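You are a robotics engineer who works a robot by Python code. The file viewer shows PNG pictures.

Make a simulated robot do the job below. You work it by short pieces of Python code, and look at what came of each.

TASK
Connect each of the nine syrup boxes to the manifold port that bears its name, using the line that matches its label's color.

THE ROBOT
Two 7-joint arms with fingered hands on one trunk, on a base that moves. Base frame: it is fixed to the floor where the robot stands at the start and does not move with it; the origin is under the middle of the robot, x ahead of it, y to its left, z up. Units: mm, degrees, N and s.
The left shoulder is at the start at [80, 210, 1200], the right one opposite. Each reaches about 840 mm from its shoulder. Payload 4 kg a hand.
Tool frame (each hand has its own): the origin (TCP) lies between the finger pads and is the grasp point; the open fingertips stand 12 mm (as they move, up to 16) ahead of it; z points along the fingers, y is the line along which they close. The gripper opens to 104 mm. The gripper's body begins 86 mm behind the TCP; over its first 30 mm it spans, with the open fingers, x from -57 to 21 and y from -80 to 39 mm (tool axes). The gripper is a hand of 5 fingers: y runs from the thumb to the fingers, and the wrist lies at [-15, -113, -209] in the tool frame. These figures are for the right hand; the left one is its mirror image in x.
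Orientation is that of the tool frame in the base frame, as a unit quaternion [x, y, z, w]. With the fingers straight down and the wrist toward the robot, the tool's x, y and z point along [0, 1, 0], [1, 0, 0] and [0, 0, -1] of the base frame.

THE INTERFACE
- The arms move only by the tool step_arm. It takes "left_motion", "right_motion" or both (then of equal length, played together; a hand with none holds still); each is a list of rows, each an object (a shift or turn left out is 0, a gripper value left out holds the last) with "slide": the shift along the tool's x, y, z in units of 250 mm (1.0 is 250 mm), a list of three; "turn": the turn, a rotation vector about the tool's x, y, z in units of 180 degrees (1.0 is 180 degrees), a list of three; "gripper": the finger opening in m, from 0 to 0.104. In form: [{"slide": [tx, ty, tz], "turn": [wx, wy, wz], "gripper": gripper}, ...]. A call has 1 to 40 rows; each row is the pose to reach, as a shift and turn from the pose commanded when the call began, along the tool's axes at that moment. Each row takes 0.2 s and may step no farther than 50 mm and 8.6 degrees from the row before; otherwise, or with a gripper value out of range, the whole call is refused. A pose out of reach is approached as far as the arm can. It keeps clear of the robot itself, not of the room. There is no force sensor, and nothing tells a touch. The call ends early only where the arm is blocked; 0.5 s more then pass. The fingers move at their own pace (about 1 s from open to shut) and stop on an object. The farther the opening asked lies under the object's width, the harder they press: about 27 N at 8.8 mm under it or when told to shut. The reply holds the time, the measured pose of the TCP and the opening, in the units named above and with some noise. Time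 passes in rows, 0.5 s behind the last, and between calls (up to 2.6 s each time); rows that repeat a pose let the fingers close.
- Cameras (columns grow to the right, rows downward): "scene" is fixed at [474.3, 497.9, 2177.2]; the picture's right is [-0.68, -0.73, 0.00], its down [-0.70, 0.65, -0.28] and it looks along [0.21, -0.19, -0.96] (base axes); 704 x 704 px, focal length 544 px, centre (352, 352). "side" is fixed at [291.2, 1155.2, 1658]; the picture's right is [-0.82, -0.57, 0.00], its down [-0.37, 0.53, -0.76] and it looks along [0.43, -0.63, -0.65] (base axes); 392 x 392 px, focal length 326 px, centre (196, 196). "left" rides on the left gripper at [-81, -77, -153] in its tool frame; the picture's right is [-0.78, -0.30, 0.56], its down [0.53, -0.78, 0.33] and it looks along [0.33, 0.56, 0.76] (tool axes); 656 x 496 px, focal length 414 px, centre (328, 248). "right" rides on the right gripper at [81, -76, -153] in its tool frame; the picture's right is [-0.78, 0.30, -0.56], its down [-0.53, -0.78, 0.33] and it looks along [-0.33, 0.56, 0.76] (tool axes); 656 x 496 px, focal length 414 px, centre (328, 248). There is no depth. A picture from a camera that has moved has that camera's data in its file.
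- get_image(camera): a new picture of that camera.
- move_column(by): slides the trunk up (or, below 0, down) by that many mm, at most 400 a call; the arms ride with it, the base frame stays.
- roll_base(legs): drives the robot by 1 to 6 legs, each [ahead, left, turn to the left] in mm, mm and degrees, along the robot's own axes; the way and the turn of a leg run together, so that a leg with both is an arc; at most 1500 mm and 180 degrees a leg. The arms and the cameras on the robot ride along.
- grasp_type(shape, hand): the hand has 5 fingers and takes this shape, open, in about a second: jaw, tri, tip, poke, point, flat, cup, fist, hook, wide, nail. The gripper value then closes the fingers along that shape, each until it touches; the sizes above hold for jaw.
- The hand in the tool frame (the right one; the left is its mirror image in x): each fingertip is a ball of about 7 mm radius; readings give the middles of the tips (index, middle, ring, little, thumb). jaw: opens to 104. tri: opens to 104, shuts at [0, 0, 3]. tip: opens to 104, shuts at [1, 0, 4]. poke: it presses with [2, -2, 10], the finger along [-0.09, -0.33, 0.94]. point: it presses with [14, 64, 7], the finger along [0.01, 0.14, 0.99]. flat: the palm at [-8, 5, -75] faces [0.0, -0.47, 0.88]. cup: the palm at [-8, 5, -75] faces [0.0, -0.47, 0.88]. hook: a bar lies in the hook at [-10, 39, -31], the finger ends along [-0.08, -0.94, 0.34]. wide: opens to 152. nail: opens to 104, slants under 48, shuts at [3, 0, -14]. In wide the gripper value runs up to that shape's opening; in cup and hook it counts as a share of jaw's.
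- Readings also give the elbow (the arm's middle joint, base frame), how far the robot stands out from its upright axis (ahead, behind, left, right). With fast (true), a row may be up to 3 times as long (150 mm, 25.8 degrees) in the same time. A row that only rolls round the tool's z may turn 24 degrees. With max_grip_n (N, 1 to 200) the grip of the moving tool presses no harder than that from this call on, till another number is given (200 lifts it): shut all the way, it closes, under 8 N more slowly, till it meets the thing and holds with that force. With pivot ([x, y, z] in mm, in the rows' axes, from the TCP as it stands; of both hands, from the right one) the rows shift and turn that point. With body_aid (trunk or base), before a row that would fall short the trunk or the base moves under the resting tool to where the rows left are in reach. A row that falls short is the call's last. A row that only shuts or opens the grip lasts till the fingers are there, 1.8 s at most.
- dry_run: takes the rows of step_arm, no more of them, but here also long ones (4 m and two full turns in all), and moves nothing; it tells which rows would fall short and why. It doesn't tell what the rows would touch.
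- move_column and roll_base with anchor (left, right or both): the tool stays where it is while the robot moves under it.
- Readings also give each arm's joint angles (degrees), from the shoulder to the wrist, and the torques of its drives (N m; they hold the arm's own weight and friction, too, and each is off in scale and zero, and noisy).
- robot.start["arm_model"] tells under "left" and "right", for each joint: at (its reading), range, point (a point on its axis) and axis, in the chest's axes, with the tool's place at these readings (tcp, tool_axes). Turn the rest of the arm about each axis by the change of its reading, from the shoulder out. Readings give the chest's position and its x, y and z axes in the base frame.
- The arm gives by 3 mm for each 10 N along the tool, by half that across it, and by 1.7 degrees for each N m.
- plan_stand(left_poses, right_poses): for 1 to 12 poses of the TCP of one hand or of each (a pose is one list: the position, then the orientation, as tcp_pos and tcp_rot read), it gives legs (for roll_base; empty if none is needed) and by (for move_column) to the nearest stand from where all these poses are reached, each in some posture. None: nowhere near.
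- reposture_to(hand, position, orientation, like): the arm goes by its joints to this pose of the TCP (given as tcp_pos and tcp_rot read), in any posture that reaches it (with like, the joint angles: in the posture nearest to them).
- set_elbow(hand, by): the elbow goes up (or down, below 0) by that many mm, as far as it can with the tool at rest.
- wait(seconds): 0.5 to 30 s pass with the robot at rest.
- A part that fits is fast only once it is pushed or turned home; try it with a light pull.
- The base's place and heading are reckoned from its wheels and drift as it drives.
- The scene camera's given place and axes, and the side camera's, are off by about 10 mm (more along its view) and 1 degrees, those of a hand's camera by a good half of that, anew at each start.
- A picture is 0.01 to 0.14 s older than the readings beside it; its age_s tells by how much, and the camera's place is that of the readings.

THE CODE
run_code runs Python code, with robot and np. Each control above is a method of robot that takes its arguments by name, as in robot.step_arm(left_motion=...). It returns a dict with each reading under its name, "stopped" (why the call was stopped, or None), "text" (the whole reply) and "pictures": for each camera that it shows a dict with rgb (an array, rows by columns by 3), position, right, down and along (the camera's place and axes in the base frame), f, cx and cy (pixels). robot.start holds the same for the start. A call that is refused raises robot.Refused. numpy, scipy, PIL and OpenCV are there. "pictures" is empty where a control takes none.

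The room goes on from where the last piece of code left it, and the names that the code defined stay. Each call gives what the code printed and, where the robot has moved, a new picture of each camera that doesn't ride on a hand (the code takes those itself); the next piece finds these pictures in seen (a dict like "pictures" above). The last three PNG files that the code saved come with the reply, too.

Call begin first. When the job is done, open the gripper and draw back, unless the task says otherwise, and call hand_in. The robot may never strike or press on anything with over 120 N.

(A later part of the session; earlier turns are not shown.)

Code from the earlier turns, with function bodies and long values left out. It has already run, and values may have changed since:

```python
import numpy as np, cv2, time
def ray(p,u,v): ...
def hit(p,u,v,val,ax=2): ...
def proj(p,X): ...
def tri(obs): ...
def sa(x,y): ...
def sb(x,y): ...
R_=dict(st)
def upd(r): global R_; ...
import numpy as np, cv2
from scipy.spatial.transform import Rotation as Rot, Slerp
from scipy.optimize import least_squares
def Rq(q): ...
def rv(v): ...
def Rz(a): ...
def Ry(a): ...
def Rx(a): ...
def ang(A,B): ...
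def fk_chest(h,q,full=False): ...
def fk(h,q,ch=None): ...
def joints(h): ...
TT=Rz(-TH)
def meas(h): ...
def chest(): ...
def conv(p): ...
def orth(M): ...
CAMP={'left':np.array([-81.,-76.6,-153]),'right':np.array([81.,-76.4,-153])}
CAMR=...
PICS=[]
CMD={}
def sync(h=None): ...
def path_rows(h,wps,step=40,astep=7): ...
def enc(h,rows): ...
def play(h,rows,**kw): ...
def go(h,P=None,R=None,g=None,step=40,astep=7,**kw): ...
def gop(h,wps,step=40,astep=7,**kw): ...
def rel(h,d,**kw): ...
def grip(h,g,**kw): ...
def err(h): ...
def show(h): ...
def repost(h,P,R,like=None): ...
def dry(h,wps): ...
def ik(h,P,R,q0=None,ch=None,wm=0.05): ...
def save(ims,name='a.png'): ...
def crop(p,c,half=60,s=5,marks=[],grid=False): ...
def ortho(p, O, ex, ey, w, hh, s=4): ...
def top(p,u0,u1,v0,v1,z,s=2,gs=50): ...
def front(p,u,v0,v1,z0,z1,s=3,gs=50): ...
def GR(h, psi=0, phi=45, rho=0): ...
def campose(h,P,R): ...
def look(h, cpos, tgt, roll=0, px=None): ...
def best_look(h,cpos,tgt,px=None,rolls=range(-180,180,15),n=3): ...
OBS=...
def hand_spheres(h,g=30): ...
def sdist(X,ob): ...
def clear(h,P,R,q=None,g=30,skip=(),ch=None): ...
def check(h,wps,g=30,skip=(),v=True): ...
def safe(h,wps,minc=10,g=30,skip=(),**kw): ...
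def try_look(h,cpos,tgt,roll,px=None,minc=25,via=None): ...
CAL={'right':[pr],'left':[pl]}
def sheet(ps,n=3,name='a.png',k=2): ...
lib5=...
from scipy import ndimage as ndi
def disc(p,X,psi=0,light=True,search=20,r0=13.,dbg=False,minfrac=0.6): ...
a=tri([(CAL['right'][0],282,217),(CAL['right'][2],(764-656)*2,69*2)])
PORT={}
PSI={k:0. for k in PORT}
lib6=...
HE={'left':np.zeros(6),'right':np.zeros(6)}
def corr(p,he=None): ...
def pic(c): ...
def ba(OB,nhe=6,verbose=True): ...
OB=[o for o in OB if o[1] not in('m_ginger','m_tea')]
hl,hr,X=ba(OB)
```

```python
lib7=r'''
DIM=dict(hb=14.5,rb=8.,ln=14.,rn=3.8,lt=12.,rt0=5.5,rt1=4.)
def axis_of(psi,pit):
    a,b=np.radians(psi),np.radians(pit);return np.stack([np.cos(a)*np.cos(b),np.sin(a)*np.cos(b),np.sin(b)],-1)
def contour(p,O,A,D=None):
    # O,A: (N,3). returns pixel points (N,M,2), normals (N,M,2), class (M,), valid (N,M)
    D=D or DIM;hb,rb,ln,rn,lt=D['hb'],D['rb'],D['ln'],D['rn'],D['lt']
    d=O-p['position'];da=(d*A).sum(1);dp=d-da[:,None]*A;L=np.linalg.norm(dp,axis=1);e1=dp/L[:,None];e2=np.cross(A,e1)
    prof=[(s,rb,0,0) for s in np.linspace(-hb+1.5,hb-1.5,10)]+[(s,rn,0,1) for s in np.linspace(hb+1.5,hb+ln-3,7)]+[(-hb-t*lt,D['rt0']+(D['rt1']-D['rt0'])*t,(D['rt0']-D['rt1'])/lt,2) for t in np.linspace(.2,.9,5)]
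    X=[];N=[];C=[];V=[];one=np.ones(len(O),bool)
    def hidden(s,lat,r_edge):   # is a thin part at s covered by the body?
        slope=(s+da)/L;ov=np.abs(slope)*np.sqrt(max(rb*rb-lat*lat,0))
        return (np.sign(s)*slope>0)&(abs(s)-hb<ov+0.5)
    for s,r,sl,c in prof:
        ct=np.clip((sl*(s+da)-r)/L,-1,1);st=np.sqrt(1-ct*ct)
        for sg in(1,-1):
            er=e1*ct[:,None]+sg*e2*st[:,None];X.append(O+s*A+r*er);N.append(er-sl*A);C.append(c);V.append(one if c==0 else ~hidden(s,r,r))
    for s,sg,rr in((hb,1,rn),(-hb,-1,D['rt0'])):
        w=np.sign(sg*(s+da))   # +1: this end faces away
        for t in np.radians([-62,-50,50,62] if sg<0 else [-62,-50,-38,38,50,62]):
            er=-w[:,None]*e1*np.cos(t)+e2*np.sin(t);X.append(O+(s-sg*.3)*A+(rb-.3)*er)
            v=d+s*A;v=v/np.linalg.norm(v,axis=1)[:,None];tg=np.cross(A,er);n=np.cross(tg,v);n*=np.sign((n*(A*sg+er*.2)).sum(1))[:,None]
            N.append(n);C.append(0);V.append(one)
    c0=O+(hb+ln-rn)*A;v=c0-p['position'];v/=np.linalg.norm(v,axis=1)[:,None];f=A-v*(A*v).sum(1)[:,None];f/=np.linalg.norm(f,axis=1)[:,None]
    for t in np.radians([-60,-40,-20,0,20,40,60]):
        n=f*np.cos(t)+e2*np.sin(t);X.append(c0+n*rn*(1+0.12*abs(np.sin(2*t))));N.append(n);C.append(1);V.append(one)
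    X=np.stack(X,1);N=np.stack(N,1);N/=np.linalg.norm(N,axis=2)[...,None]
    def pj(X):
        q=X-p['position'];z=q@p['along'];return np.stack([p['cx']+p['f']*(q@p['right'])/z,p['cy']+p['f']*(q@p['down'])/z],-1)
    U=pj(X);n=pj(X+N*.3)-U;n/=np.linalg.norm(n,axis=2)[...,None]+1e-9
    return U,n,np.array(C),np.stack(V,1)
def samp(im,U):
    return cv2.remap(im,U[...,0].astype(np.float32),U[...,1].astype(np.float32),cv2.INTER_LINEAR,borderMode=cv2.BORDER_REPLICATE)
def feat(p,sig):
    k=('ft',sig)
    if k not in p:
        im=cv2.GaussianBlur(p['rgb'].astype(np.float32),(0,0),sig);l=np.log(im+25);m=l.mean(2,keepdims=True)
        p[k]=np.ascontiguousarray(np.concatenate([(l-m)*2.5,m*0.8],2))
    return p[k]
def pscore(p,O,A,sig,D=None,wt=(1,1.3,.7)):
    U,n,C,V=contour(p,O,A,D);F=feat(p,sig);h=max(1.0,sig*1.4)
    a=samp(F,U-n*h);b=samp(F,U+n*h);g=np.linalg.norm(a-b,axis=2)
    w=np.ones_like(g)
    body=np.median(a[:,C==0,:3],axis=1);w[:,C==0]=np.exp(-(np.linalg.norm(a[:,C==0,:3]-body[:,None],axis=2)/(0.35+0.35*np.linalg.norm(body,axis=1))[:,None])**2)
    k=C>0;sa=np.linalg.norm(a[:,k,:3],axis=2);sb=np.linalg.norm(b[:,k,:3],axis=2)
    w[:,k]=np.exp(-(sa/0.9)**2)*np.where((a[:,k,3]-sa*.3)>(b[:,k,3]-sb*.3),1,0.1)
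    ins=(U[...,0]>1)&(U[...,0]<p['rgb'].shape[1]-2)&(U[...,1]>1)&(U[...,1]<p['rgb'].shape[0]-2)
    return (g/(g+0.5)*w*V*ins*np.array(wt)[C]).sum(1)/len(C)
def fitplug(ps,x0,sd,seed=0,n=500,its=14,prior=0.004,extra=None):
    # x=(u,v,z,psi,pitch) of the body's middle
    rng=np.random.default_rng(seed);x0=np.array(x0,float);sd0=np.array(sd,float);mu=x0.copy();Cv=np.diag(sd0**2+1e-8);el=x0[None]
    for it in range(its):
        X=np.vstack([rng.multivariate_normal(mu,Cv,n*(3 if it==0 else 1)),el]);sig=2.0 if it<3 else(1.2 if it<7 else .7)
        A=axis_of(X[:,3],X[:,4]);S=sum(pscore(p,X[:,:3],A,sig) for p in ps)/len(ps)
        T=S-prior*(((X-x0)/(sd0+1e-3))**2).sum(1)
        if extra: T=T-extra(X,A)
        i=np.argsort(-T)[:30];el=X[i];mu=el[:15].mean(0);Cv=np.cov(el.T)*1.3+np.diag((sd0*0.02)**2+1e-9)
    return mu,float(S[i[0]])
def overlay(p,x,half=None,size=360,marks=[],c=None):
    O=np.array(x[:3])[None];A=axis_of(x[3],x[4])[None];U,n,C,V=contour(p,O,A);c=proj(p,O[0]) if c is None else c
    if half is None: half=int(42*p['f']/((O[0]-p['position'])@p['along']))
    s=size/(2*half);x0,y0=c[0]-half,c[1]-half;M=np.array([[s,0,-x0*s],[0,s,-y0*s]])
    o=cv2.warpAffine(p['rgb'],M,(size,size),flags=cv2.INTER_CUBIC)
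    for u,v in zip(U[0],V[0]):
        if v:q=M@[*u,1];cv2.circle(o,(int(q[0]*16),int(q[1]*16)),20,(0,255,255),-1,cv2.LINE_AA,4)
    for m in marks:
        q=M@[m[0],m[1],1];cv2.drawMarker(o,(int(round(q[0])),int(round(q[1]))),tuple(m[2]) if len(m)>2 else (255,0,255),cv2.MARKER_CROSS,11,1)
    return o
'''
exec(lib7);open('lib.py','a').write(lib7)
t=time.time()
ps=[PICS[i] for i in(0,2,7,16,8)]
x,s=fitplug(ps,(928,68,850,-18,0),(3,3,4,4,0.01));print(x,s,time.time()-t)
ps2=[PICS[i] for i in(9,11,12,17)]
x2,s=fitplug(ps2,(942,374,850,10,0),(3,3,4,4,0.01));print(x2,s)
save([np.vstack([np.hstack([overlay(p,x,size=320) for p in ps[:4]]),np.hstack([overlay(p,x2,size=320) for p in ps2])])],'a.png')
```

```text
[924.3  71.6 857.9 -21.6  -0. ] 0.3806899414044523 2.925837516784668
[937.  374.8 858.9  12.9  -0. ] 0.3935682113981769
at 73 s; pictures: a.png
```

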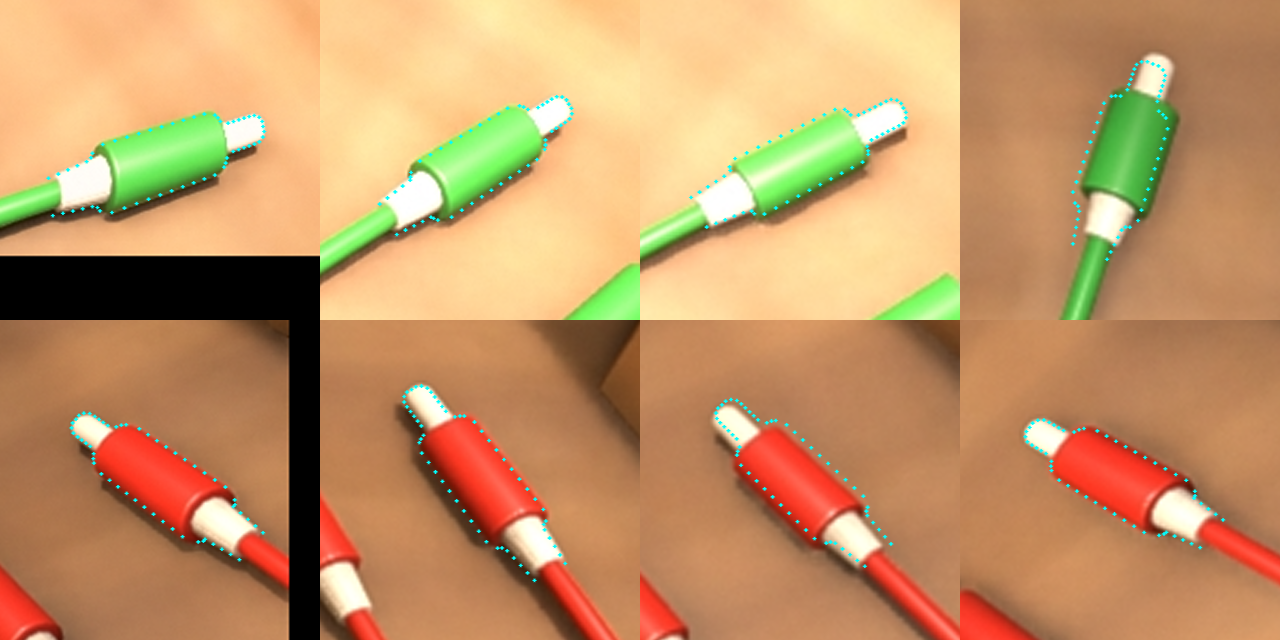

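```python
DIM['lt']=10.
TZ=850.
for k in('table','table2'):
    c,hs,a=OBS[k];OBS[k]=((c[0],c[1],TZ-25),hs,a)
safe('left',[((800,480,1150),None)])
pa=try_look('right',(640,150,1250),(890,230,950),-20)
pb=try_look('right',(620,20,1130),(890,230,930),-20)
pc=try_look('left',(640,380,1200),(890,230,950),20)
save([top(p,760,1020,120,360,988,s=2,gs=20) for p in(pa,pb,pc)],'a.png')
sheet([pa,pb,pc],3,'c.png',1.5)
```

```text
check left clear (122.8, 'upL', 4, array([ 855.5,  450.5, 1105.2])) margin 25 ikerr 0.0 qend [ 70.5  75.9 -77.4 122.4  39.9 -76.6  33.3]
at 79 s; pictures: scene, side, a.png, c.png
```

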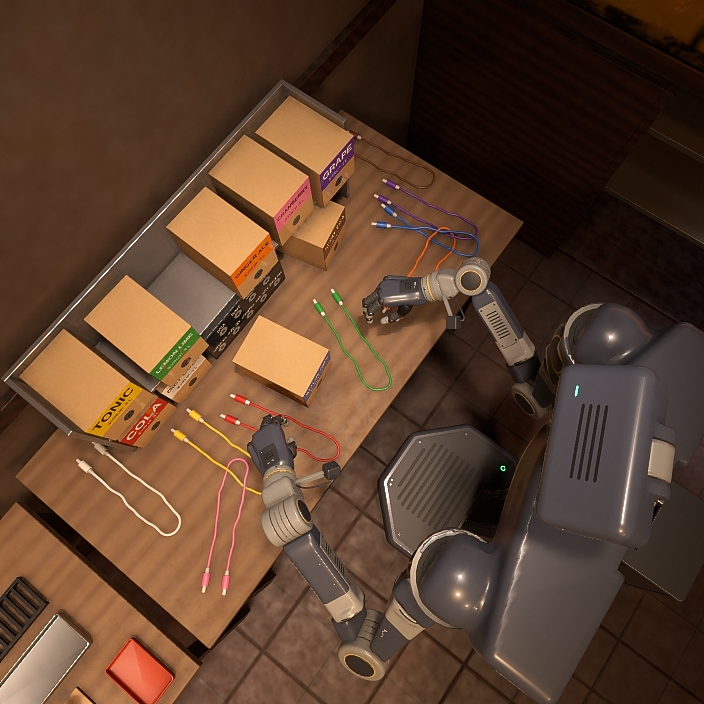

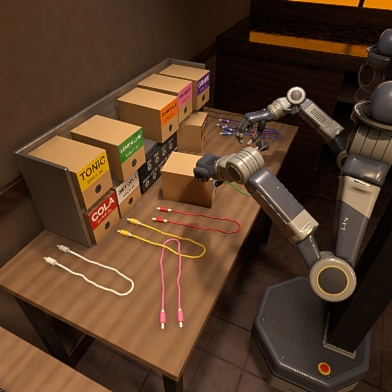

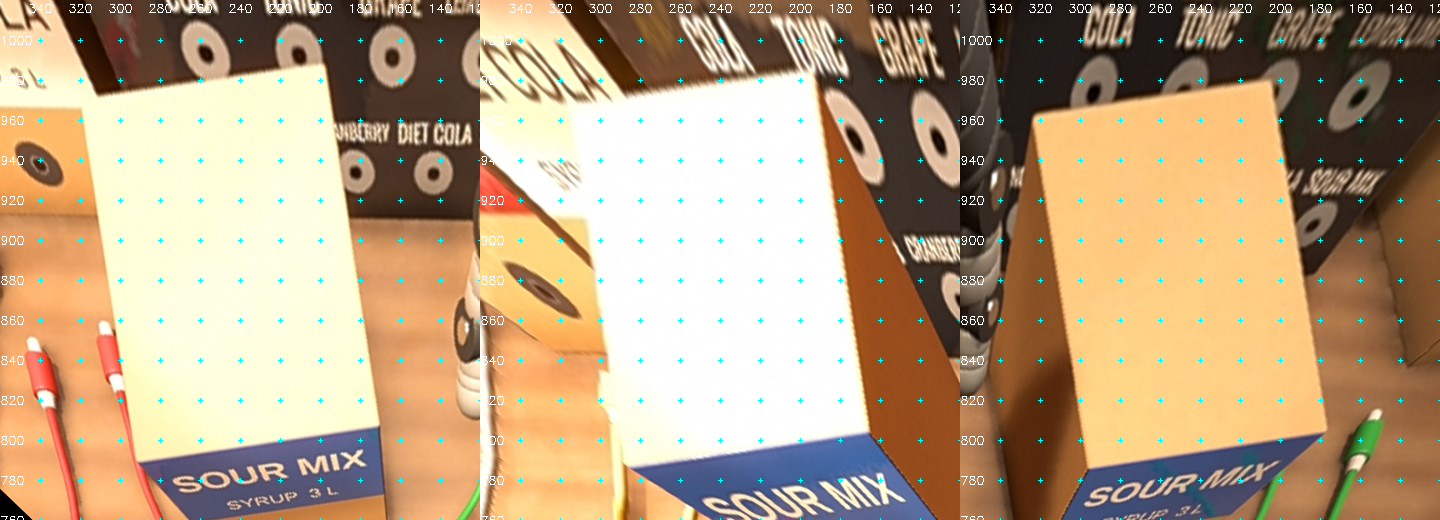

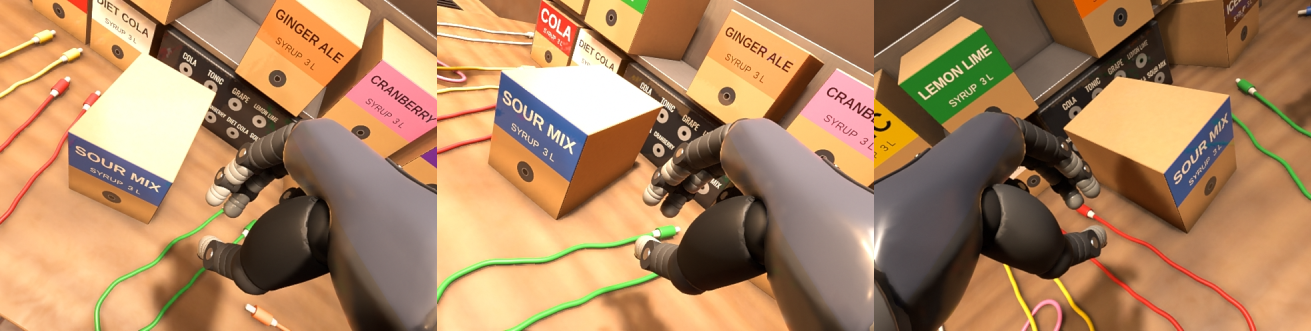

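```python
def tv(p,u,v,z): return (p,*proj(p,(u,v,z)))
C={}
C['nl']=tri([tv(pa,789,290,988),tv(pb,786.5,284,988),tv(pc,785.5,296,988)])
C['nr']=tri([tv(pa,806.5,170.5,988),tv(pb,803.5,166,988),tv(pc,805,177,988)])
C['fr']=tri([tv(pa,988,198,988),tv(pb,985,191,988),tv(pc,979.5,204,988)])
C['fl']=tri([tv(pa,972,317,988),tv(pc,963,324,988)])
for k in C:print(k,*C[k])
cen=np.mean([C[k][0] for k in C],0);d=C['fl'][0]+C['fr'][0]-C['nl'][0]-C['nr'][0];yaw=np.degrees(np.arctan2(d[1],d[0]))
print(cen,yaw,np.linalg.norm(d)/2,np.linalg.norm(C['nl'][0]-C['nr'][0]))
SOUR0=(cen.copy(),yaw)
OBS['sour']=((cen[0],cen[1],916),(93,61,66),yaw)
for h in('right','left'):
  for psi in(yaw,yaw+180):
    for P in(cen+[0,0,-35],cen+[-170,-25,-35]):
        best=[ik(h,P,GR(h,psi,0),q0) for q0 in([30,50,-20,70,30,-40,-40],[0,40,30,80,-50,-70,100],[40,70,-60,90,90,-80,-100])]
        b=min(best,key=lambda t:t[1]*10-t[2]);print(h,round(psi),P,b[0],round(b[1],1),round(b[2]),fk(h,b[0])[2][3])
```

```text
nl [791.7 293.1 982.2] [0.6, 1.0, 1.6]
nr [810.1 171.2 982.4] [0.4, 0.4, 0.4]
fr [994.7 197.4 982. ] [1.7, 2.4, 2.9]
fl [980.9 321.5 978.7] [1.9, 1.9]
[894.3 245.8 981.3] 8.301751694597199 188.9436248187629 123.30028256257457
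right 8 [894.3 245.8 946.3] [-38.3  75.6  40.    2.  -71.6 -92.4 121.3] 13.8 0 [ 601.9  172.3 1211.8]
right 8 [724.3 220.8 946.3] [ -78.8   55.4   65.7   64.5  -85.1 -102.   100.3] 0.0 13 [ 413.5  224.8 1124. ]
right 188 [894.3 245.8 946.3] [ -6.4  67.4 -48.5  23.3  80.8 -75.5 -81. ] 0.0 21 [ 657.6    0.6 1174. ]
right 188 [724.3 220.8 946.3] [ 26.4  54.2 -81.1  84.5  80.4 -67.9 -48.6] 0.0 47 [ 593.9 -140.7 1123.2]
left 8 [894.3 245.8 946.3] [-30.   74.3  46.6   4.6 -75.9 -99.2 125.5] 0.1 3 [ 624.   249.6 1206.9]
left 8 [724.3 220.8 946.3] [ -77.    67.3   88.3   67.7 -103.7  -94.1  107.2] 0.0 21 [ 427.5  129.7 1184.7]
left 188 [894.3 245.8 946.3] [ 16.9  61.2 -62.5  48.1  83.7 -70.3 -63.8] 0.0 45 [ 625.1  496.8 1148.6]
left 188 [724.3 220.8 946.3] [ 41.2  49.7 -85.   95.1  70.7 -66.2 -35.7] 0.0 49 [ 540.6  569.  1105.5]
at 79 s; pictures: none, as the robot has not moved
```

```python
Rb=GR('left',188.3,0)
safe('left',[((800,400,1130),None),((820,300,1090),Rb),((894,246,1050),Rb)])
r=upd(robot.grasp_type(shape='wide',hand='left'));print(r['left_fingertips'])
r=grip('left',122);print(r['left_fingertips'],r['left_gripper_width']);p1=pic('right');p1l=pic('left')
r=grip('left',152);print(r['left_fingertips'],r['left_gripper_width']);show('left')
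p2=pic('right');p2l=pic('left')
sheet([p1,p1l,p2,p2l],2,'a.png',1.2)
```

```text
check left clear (57.0, 'sour', 1, array([ 894.,  246., 1050.])) margin 33 ikerr 0.0 qend [ 20.1  72.9 -66.2  55.4  91.7 -76.  -54. ]
[[-5.3, 80.4, -12.2], [11.2, 80.4, -11.7], [26.9, 77.8, -13.1], [46.6, 69.4, -29.3], [0.4, -82.4, -13.6]]
[[-5.6, 68.2, -2.4], [11.3, 68.0, -1.4], [28.6, 68.7, -4.9], [43.4, 66.1, -26.2], [-0.9, -68.5, -3.6]] 122.5
[[-6.1, 81.9, -15.3], [10.9, 82.4, -13.4], [27.6, 84.2, -17.0], [45.8, 76.7, -37.8], [-0.1, -83.4, -15.7]] 151.7
left P [ 890.   245.1 1050.8] err [-4.  -0.9  0.8] [-0.  -0.1 -0.2] w 151.7 q [ 21.3  72.  -65.9  58.4  90.5 -76.3 -52.6] t 85.9
at 86 s; pictures: scene, side, a.png
```

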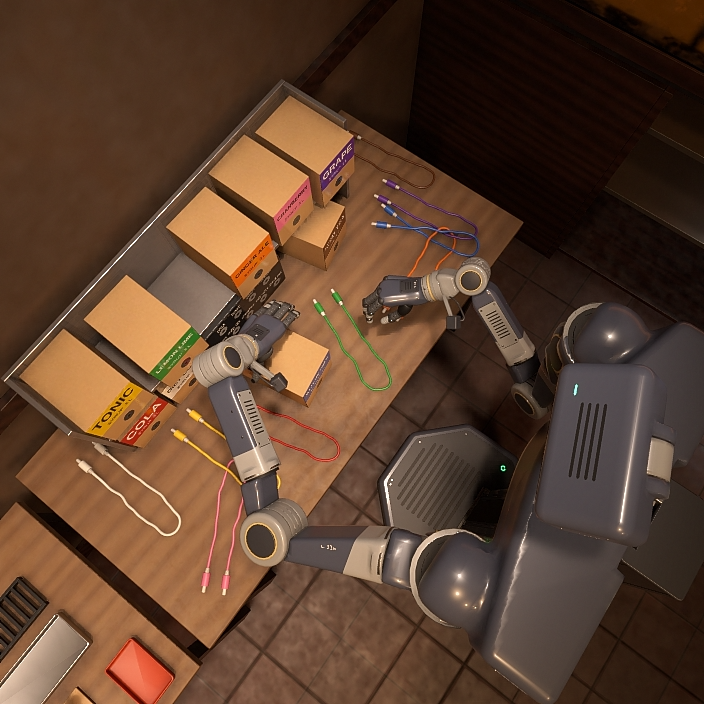

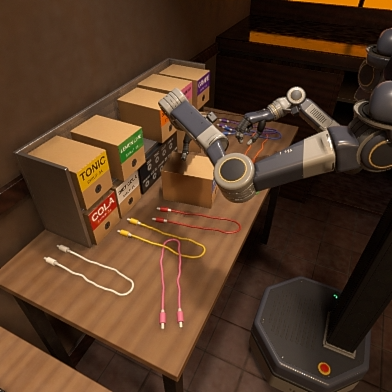

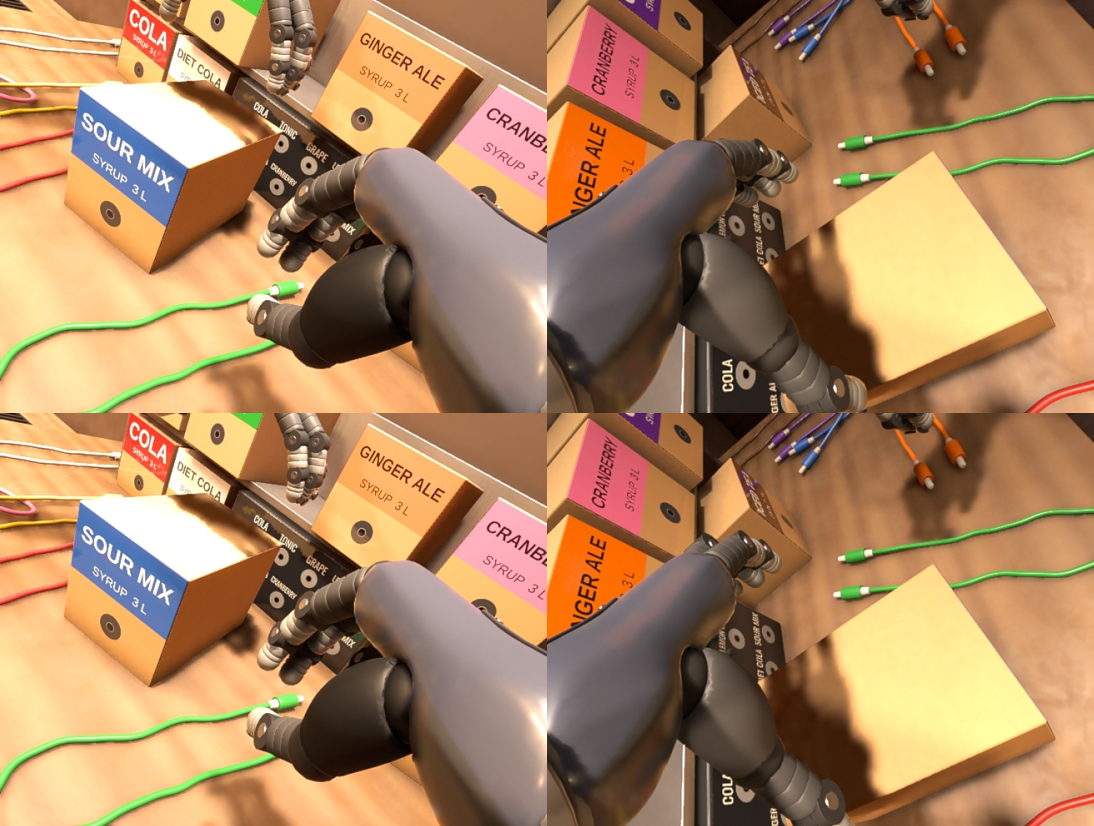

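```python
lib8=r'''
def fine(h,P=None,R=None,n=1,**kw):
    P=CMD[h][0] if P is None else np.array(P,float);R=CMD[h][1] if R is None else R
    for i in range(n):
        sync(h);r=go(h,P,R,**kw)
    return r
def tq(h): return np.array(R_[h+'_joint torques'],float)
def jac(h):
    q=joints(h);P,R,_=fk(h,q);J=[]
    for i in range(7):
        d=np.zeros(7);d[i]=.05;p,r,_=fk(h,q+d);J.append(np.r_[(p-P)/1000,Rot.from_matrix(r@R.T).as_rotvec()]/np.radians(.05))
    return np.array(J).T
def force(h,t0):
    # force the hand applies (N, table frame), from the torque change since t0
    return np.linalg.lstsq(jac(h)[:3].T,tq(h)-t0,rcond=None)[0]
'''
exec(lib8);open('lib.py','a').write(lib8)
fine('left',(890,245.5,1000));show('left')
go('left',(890,245.5,950),step=15);show('left');t0=tq('left');print(t0)
r=grip('left',100);show('left');print(r['left_fingertips'],force('left',t0))
p1=pic('right');p1l=pic('left')
for i in range(3):
    rel('left',(0,0,4));show('left');print(force('left',t0),R_['left_fingertips'][0],R_['left_fingertips'][4])
p2=pic('right');p2l=pic('left')
sheet([p1,p1l,p2,p2l],2,'a.png',1.2)
```

```text
left P [ 890.4  247.  1000.7] err [0.4 1.5 0.7] [0.  0.1 0.3] w 151.7 q [ 20.9  66.7 -66.7  56.2  87.9 -72.6 -56.1] t 86.7
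left P [894.8 245.2 961.8] err [ 4.8 -0.3 11.8] [ 1.7 -0.3  0.3] w 151.7 q [ 18.3  64.7 -68.4  50.6  87.1 -69.  -60. ] t 88.0
[-0.5  4.9 -2.  -0.7 -0.4  0.2 -0.3]
left P [893.9 246.8 962.8] err [ 3.9  1.3 12.8] [ 1.3 -0.4  0.5] w 128.3 q [ 18.5  64.5 -68.3  50.8  87.3 -68.9 -60.2] t 89.3
[[-6.4, 73.6, -6.1], [11.1, 68.0, -2.5], [28.0, 69.1, -5.5], [42.6, 65.7, -26.4], [-4.4, -73.4, -6.3]] [ 0.5 -0.8 -1.1]
left P [893.7 246.9 963.2] err [3.7 1.4 9.2] [ 1.  -0.2  0.3] w 128.3 q [ 18.9  64.4 -68.2  51.4  87.2 -68.9 -60.1] t 89.9
[-1.4  0.9  4.6] [-6.4, 73.6, -6.1] [-3.3, -73.0, -6.8]
left P [894.6 245.2 962.8] err [ 4.6 -0.3  4.8] [ 0.9 -0.4  0.2] w 128.2 q [ 19.1  64.3 -68.1  51.6  87.3 -69.2 -60.2] t 90.5
[-0.9  2.  11.9] [-6.4, 73.6, -6.1] [-3.3, -73.0, -6.8]
left P [892.5 246.  963.1] err [2.5 0.5 1.1] [ 0.6 -0.1  0.2] w 128.4 q [ 19.5  64.1 -68.   52.3  87.2 -69.3 -59.9] t 91.0
[-2.8  3.3 17.8] [-6.4, 73.6, -6.1] [-3.3, -73.0, -6.8]
at 91 s; pictures: scene, side, a.png
```

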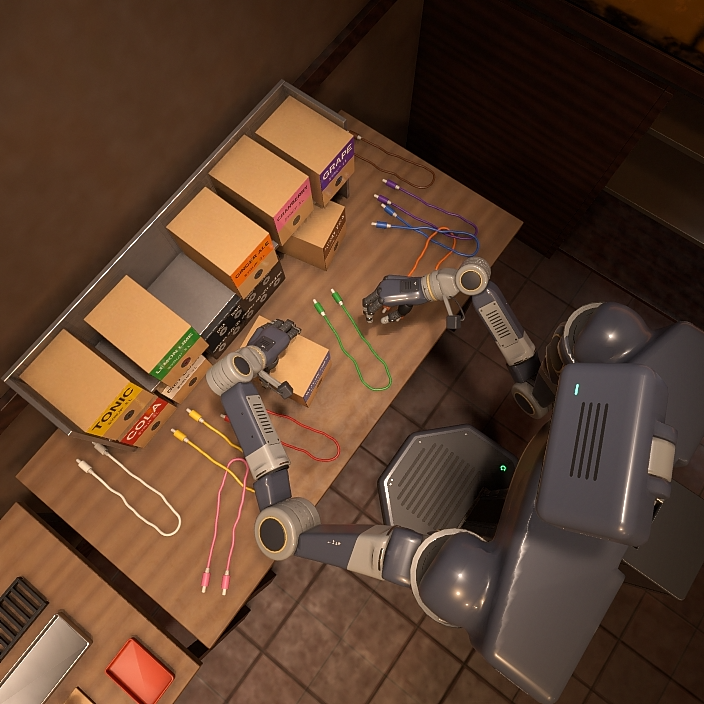

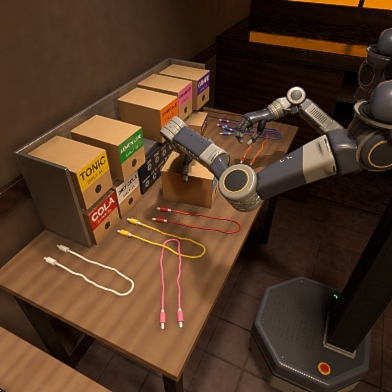

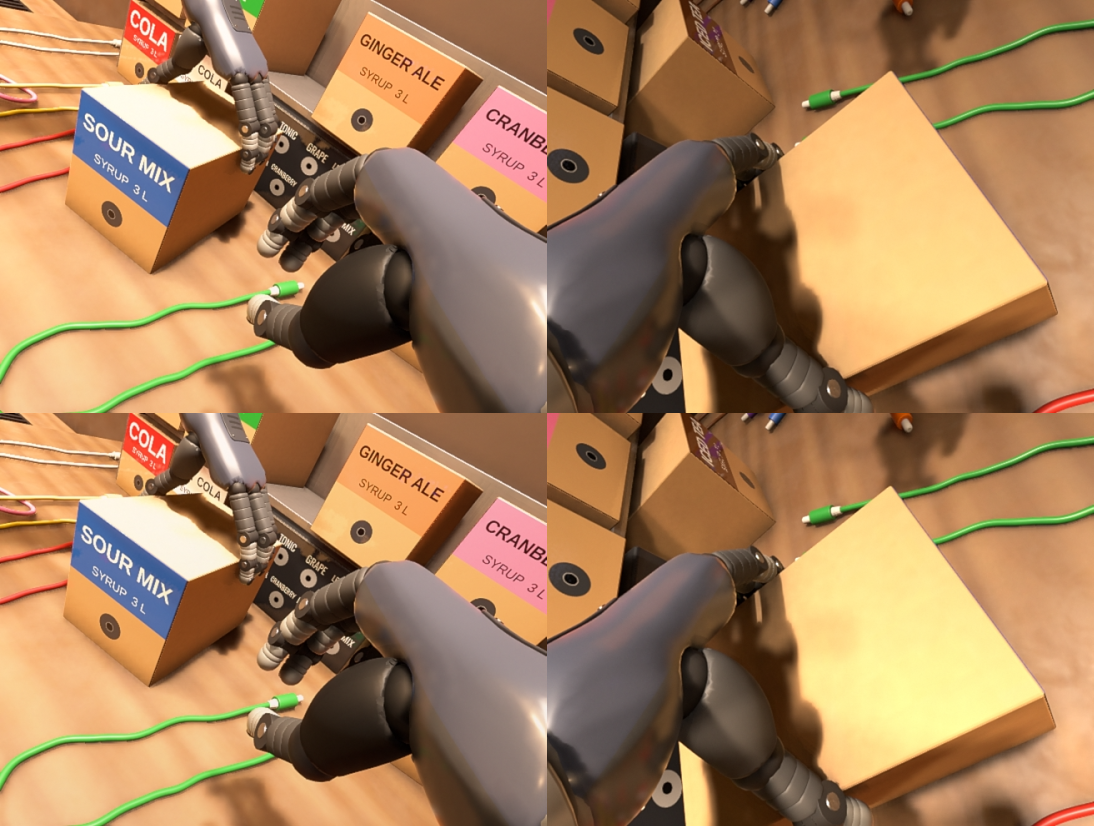

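```python
t0=tq('left')
for i in range(4):
    rel('left',(-8,-0.5,0),step=4);show('left');print(force('left',t0),R_['left_fingertips'][0],R_['left_fingertips'][4])
p2=pic('right');p2l=pic('left')
sheet([p2,p2l],2,'a.png',1.2)
```

```text
left P [891.1 246.1 964.4] err [9.1 1.1 2.4] [-0.1 -0.5  0.5] w 127.5 q [ 21.   63.2 -68.   55.   86.6 -68.9 -58.8] t 92.1
[-8.4 -0.2 -2.1] [-4.7, 71.8, -5.9] [1.3, -71.9, -5.9]
left P [880.5 243.9 966.3] err [ 6.5 -0.6  4.3] [-0.6 -0.2  0.9] w 127.7 q [ 22.6  62.1 -68.4  58.2  85.9 -68.9 -57. ] t 93.1
[-6.8  1.7 -3.7] [-3.9, 71.5, -5.3] [-3.7, -72.9, -7.0]
left P [874.4 243.  966.3] err [ 8.4 -1.   4.3] [-0.8 -0.4  1. ] w 124.2 q [ 24.2  62.2 -70.2  60.9  86.4 -68.1 -55.3] t 94.2
[-10.4   1.5  -5.6] [-3.9, 71.5, -5.3] [-1.1, -68.9, -3.8]
left P [866.8 243.7 965.6] err [8.8 0.2 3.6] [-0.8 -0.3  1. ] w 124.6 q [ 25.5  61.5 -70.6  63.3  85.7 -68.2 -54.3] t 95.3
[-11.4   1.5  -5.8] [-2.9, 70.4, -4.2] [3.0, -67.8, -4.3]
at 95 s; pictures: scene, side, a.png
```

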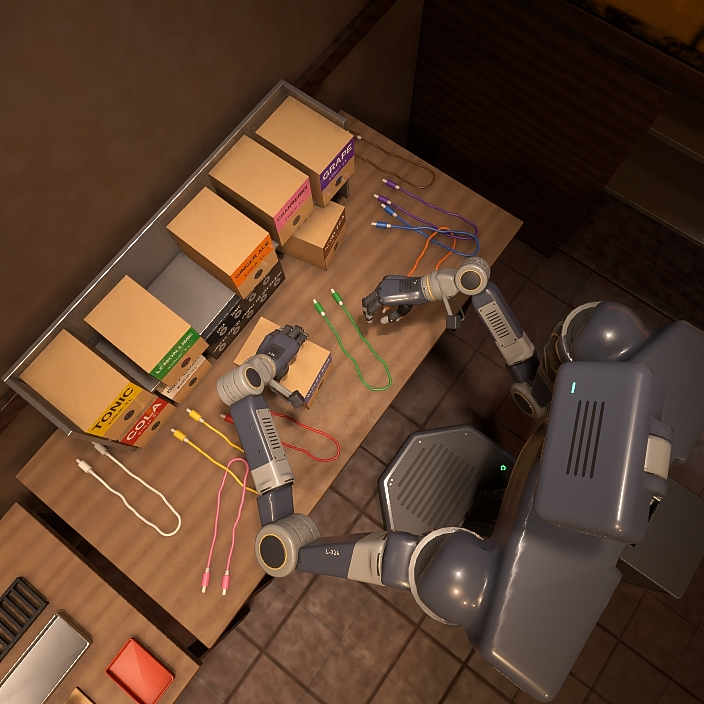

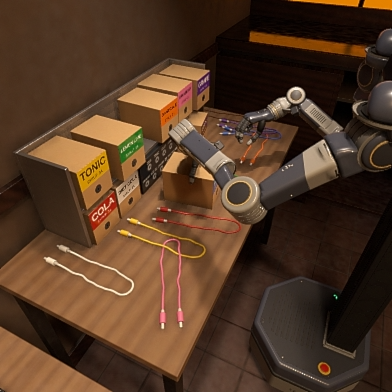

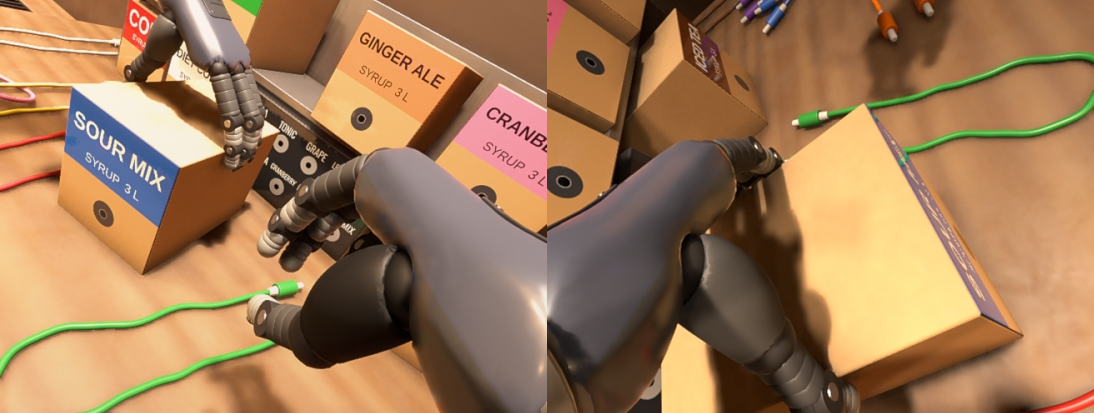

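```python
sync('left');grip('left',152);rel('left',(0,0,75))
upd(robot.grasp_type(shape='tri',hand='left'));grip('left',64);print(R_['left_fingertips'])
Rp=GR('left',188.3,-17)
OBS['sour']=((889,245,916),(95,61,66),8.3)
OBS['rack']=((1150,190,925),(101,450,80),0);OBS['upL']=((1130,466,1072),(99,142,68),0);OBS['upR']=((1125,-17,1072),(100,213,68),0)
OBS['back']=((1245,190,1010),(10,450,160),0)
safe('left',[((950,255,1040),Rp),((1003,261,1010),Rp)],minc=3,g=64)
fine('left');show('left')
print(clear('left',np.array([1013,263,957.]),Rp,g=64))
p2=pic('right');p2l=pic('left')
sheet([p2,p2l],2,'a.png',1.2)
```

```text
[[-8.9, 38.2, 4.0], [9.2, 38.6, 4.3], [24.5, -7.2, -55.5], [35.3, -8.1, -62.5], [-0.1, -39.3, 3.2]]
check left clear (10.1, 'upR', 4, array([1003.,  261., 1010.])) margin 31 ikerr 0.0 qend [  7.7  69.6 -46.6  32.7  73.3 -65.8 -78.2]
left P [1003.7  260.1 1009.9] err [ 0.7 -0.9 -0.1] [ 0.2  0.1 -0.3] w 61.6 q [ 10.6  72.9 -61.7  33.6  86.7 -61.9 -77. ] t 102.6
(-3.3, 'rack', 10)
at 103 s; pictures: scene, side, a.png
```

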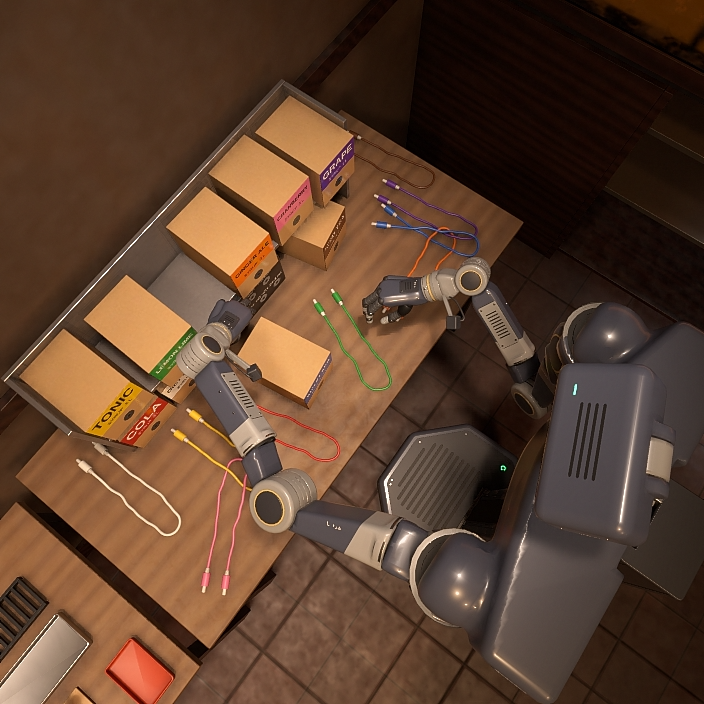

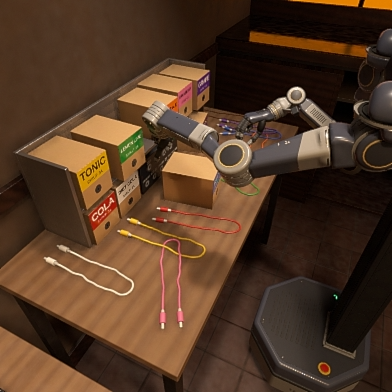

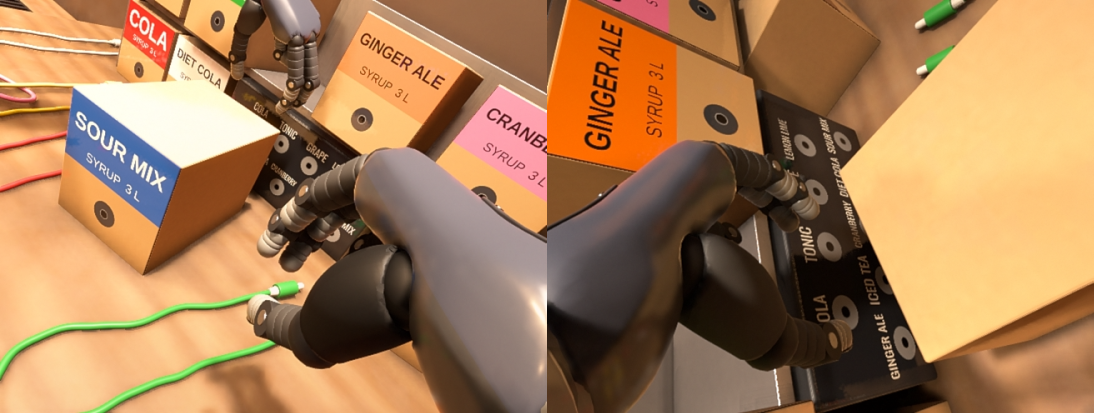

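```python
print(hit(p2l,(839-547)*1.2,176*1.2,982),hit(p2l,(925-547)*1.2,361*1.2,982))
t0=tq('left')
go('left',(1005,261,985),step=12);show('left')
go('left',(1008,261,962),step=8);show('left');print(force('left',t0));t0=tq('left')
for i in range(4):
    rel('left',(-10,-1,-1),step=5);show('left');print(force('left',t0),R_['left_fingertips'][0],R_['left_fingertips'][4])
p2=pic('right');p2l=pic('left')
sheet([p2,p2l],2,'a.png',1.2)
```

```text
[991.1 200.2 982. ] [972.9 321.4 982. ]
left P [1006.7  259.5  983.9] err [ 1.7 -1.5 -1.1] [ 0.2  0.1 -0.3] w 61.6 q [  8.9  71.2 -60.7  29.7  86.9 -60.  -80.6] t 103.6
left P [1010.7  259.5  961.3] err [ 2.7 -1.5 -0.7] [ 0.3 -0.1 -0.3] w 61.6 q [  6.8  70.  -59.3  24.9  87.5 -58.4 -84.8] t 105.1
[-1.4  0.   0.1]
left P [1001.8  259.8  961.1] err [ 3.8 -0.2  0.1] [0.1 0.2 0.3] w 62.5 q [  9.9  69.2 -63.5  31.   88.4 -57.3 -80.5] t 106.3
[-1.9 -0.9 -2.5] [-7.7, 39.1, 3.3] [0.1, -40.2, 3.1]
left P [997.  261.7 961.5] err [9.  2.7 1.5] [0.1 0.2 1.4] w 62.9 q [ 12.1  68.2 -64.5  35.8  86.5 -56.7 -76.4] t 107.3
[-10.1  -1.5  -2.2] [-6.1, 40.1, 3.5] [0.1, -40.2, 3.1]
left P [986.5 257.1 962.2] err [ 8.5 -0.9  3.2] [-0.1  0.3  1.7] w 62.9 q [ 14.4  66.9 -65.6  40.9  84.8 -56.5 -73. ] t 108.4
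[-11.8   1.2  -4.8] [-10.1, 40.3, 4.4] [0.1, -40.2, 3.1]
left P [976.8 255.9 961.4] err [ 8.8 -1.1  3.4] [-0.3  0.2  1.3] w 54.5 q [ 16.   65.8 -66.2  44.4  83.7 -56.5 -71.3] t 109.5
[-12.3  -0.1  -7.7] [-5.1, 39.1, 3.8] [2.9, -31.2, 2.3]
at 110 s; pictures: scene, side, a.png
```

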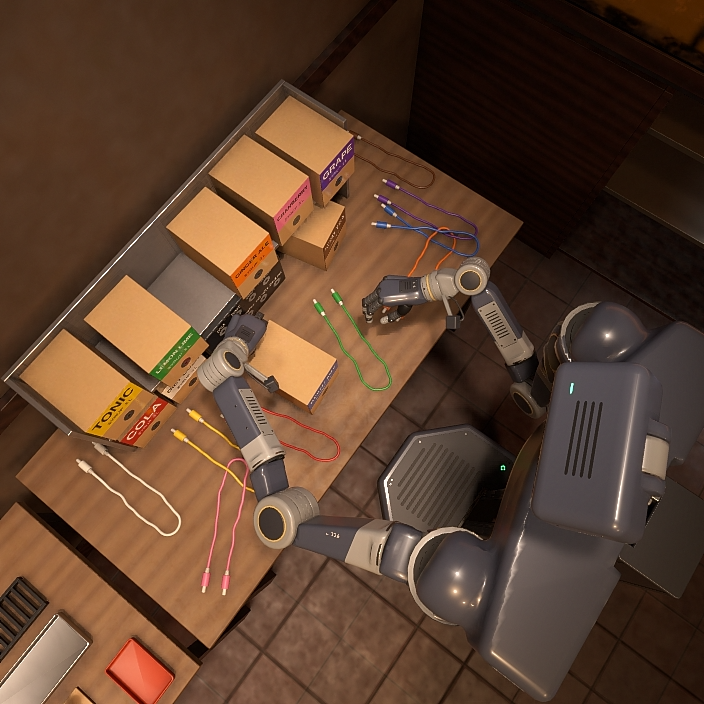

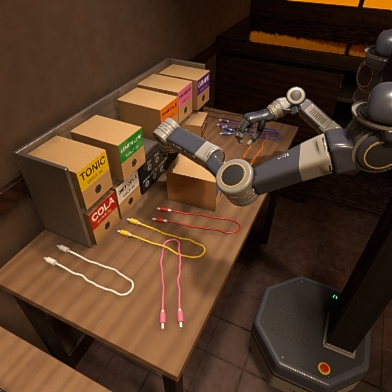

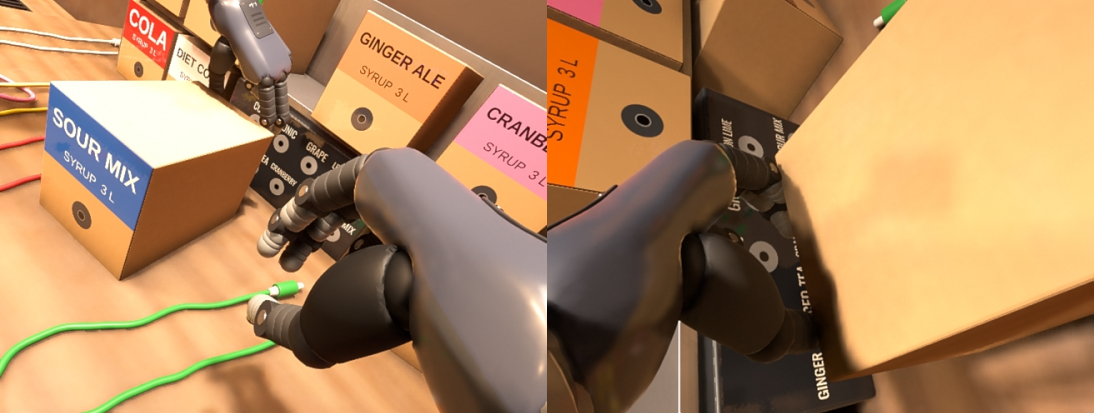

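```python
P=CMD['left'][0]
go('left',(900,244,957),GR('left',182,-17),step=8,astep=1);show('left');print(force('left',t0))
p2=pic('right');p2l=pic('left')
sheet([p2,p2l],2,'a.png',1.2)
save([top(p2,680,1000,100,380,982,s=2,gs=20),top(p2,680,1000,100,380,852,s=2,gs=20)],'c.png')
```

```text
left P [908.6 245.1 961.9] err [8.6 1.1 4.9] [-0.5 -0.1  0.8] w 61.3 q [ 25.4  59.8 -70.6  64.1  79.5 -58.9 -66.9] t 111.7
[-12.2  -0.2 -11.3]
at 112 s; pictures: scene, side, a.png, c.png
```

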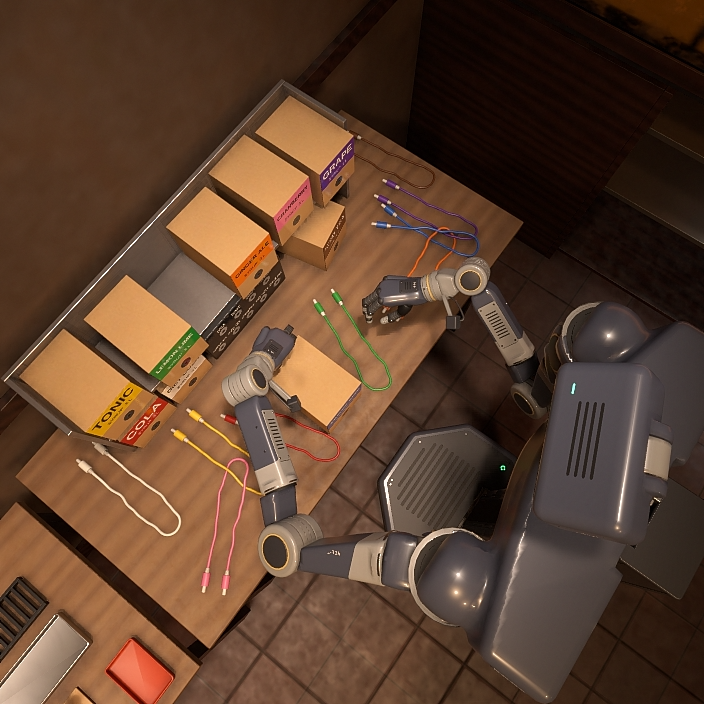

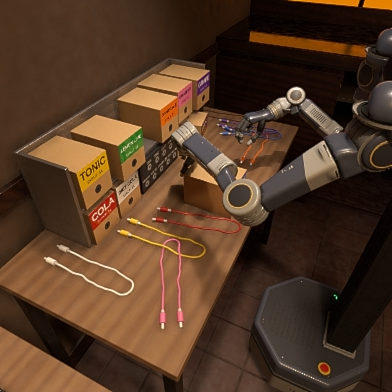

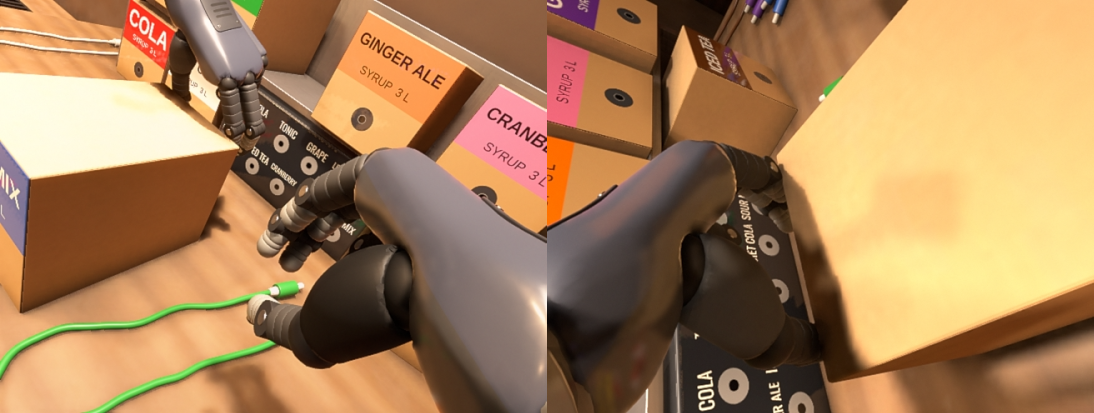

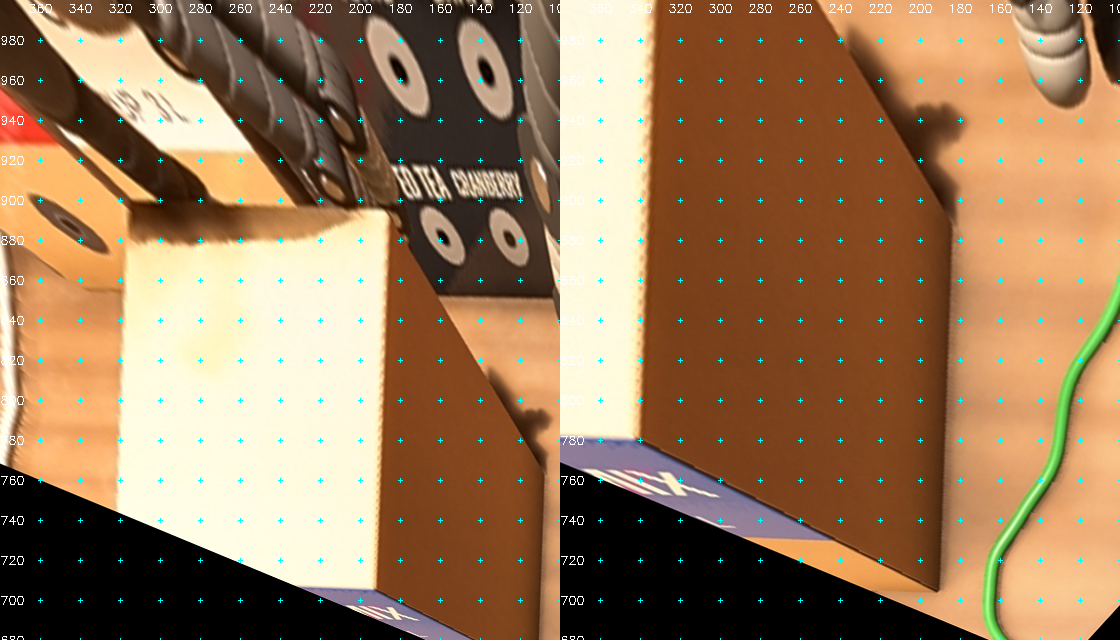

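```python
go('left',(870,241,957),GR('left',186,-17),step=8,astep=1)
go('left',(824,238,957),GR('left',186,-17),step=8,astep=1);show('left');print(force('left',t0))
rel('left',(25,0,3),step=10);rel('left',(0,0,80))
go('left',(820,430,1080),GR('left',230,0))
grip('left',20)
p2=pic('right');p2l=pic('left');sc=pic('scene')
sheet([p2,p2l],2,'a.png',1.2)
save([top(p2,600,900,100,380,982,s=2,gs=20),top(p2l,600,900,100,380,982,s=2,gs=20)],'c.png')
```

```text
left P [829.7 237.4 961.9] err [ 5.7 -0.6  4.9] [0.  0.2 0. ] w 61.6 q [ 36.3  54.  -79.2  86.5  67.  -58.7 -48.7] t 114.7
[ -9.7  -4.1 -10.9]
at 121 s; pictures: scene, side, a.png, c.png
```

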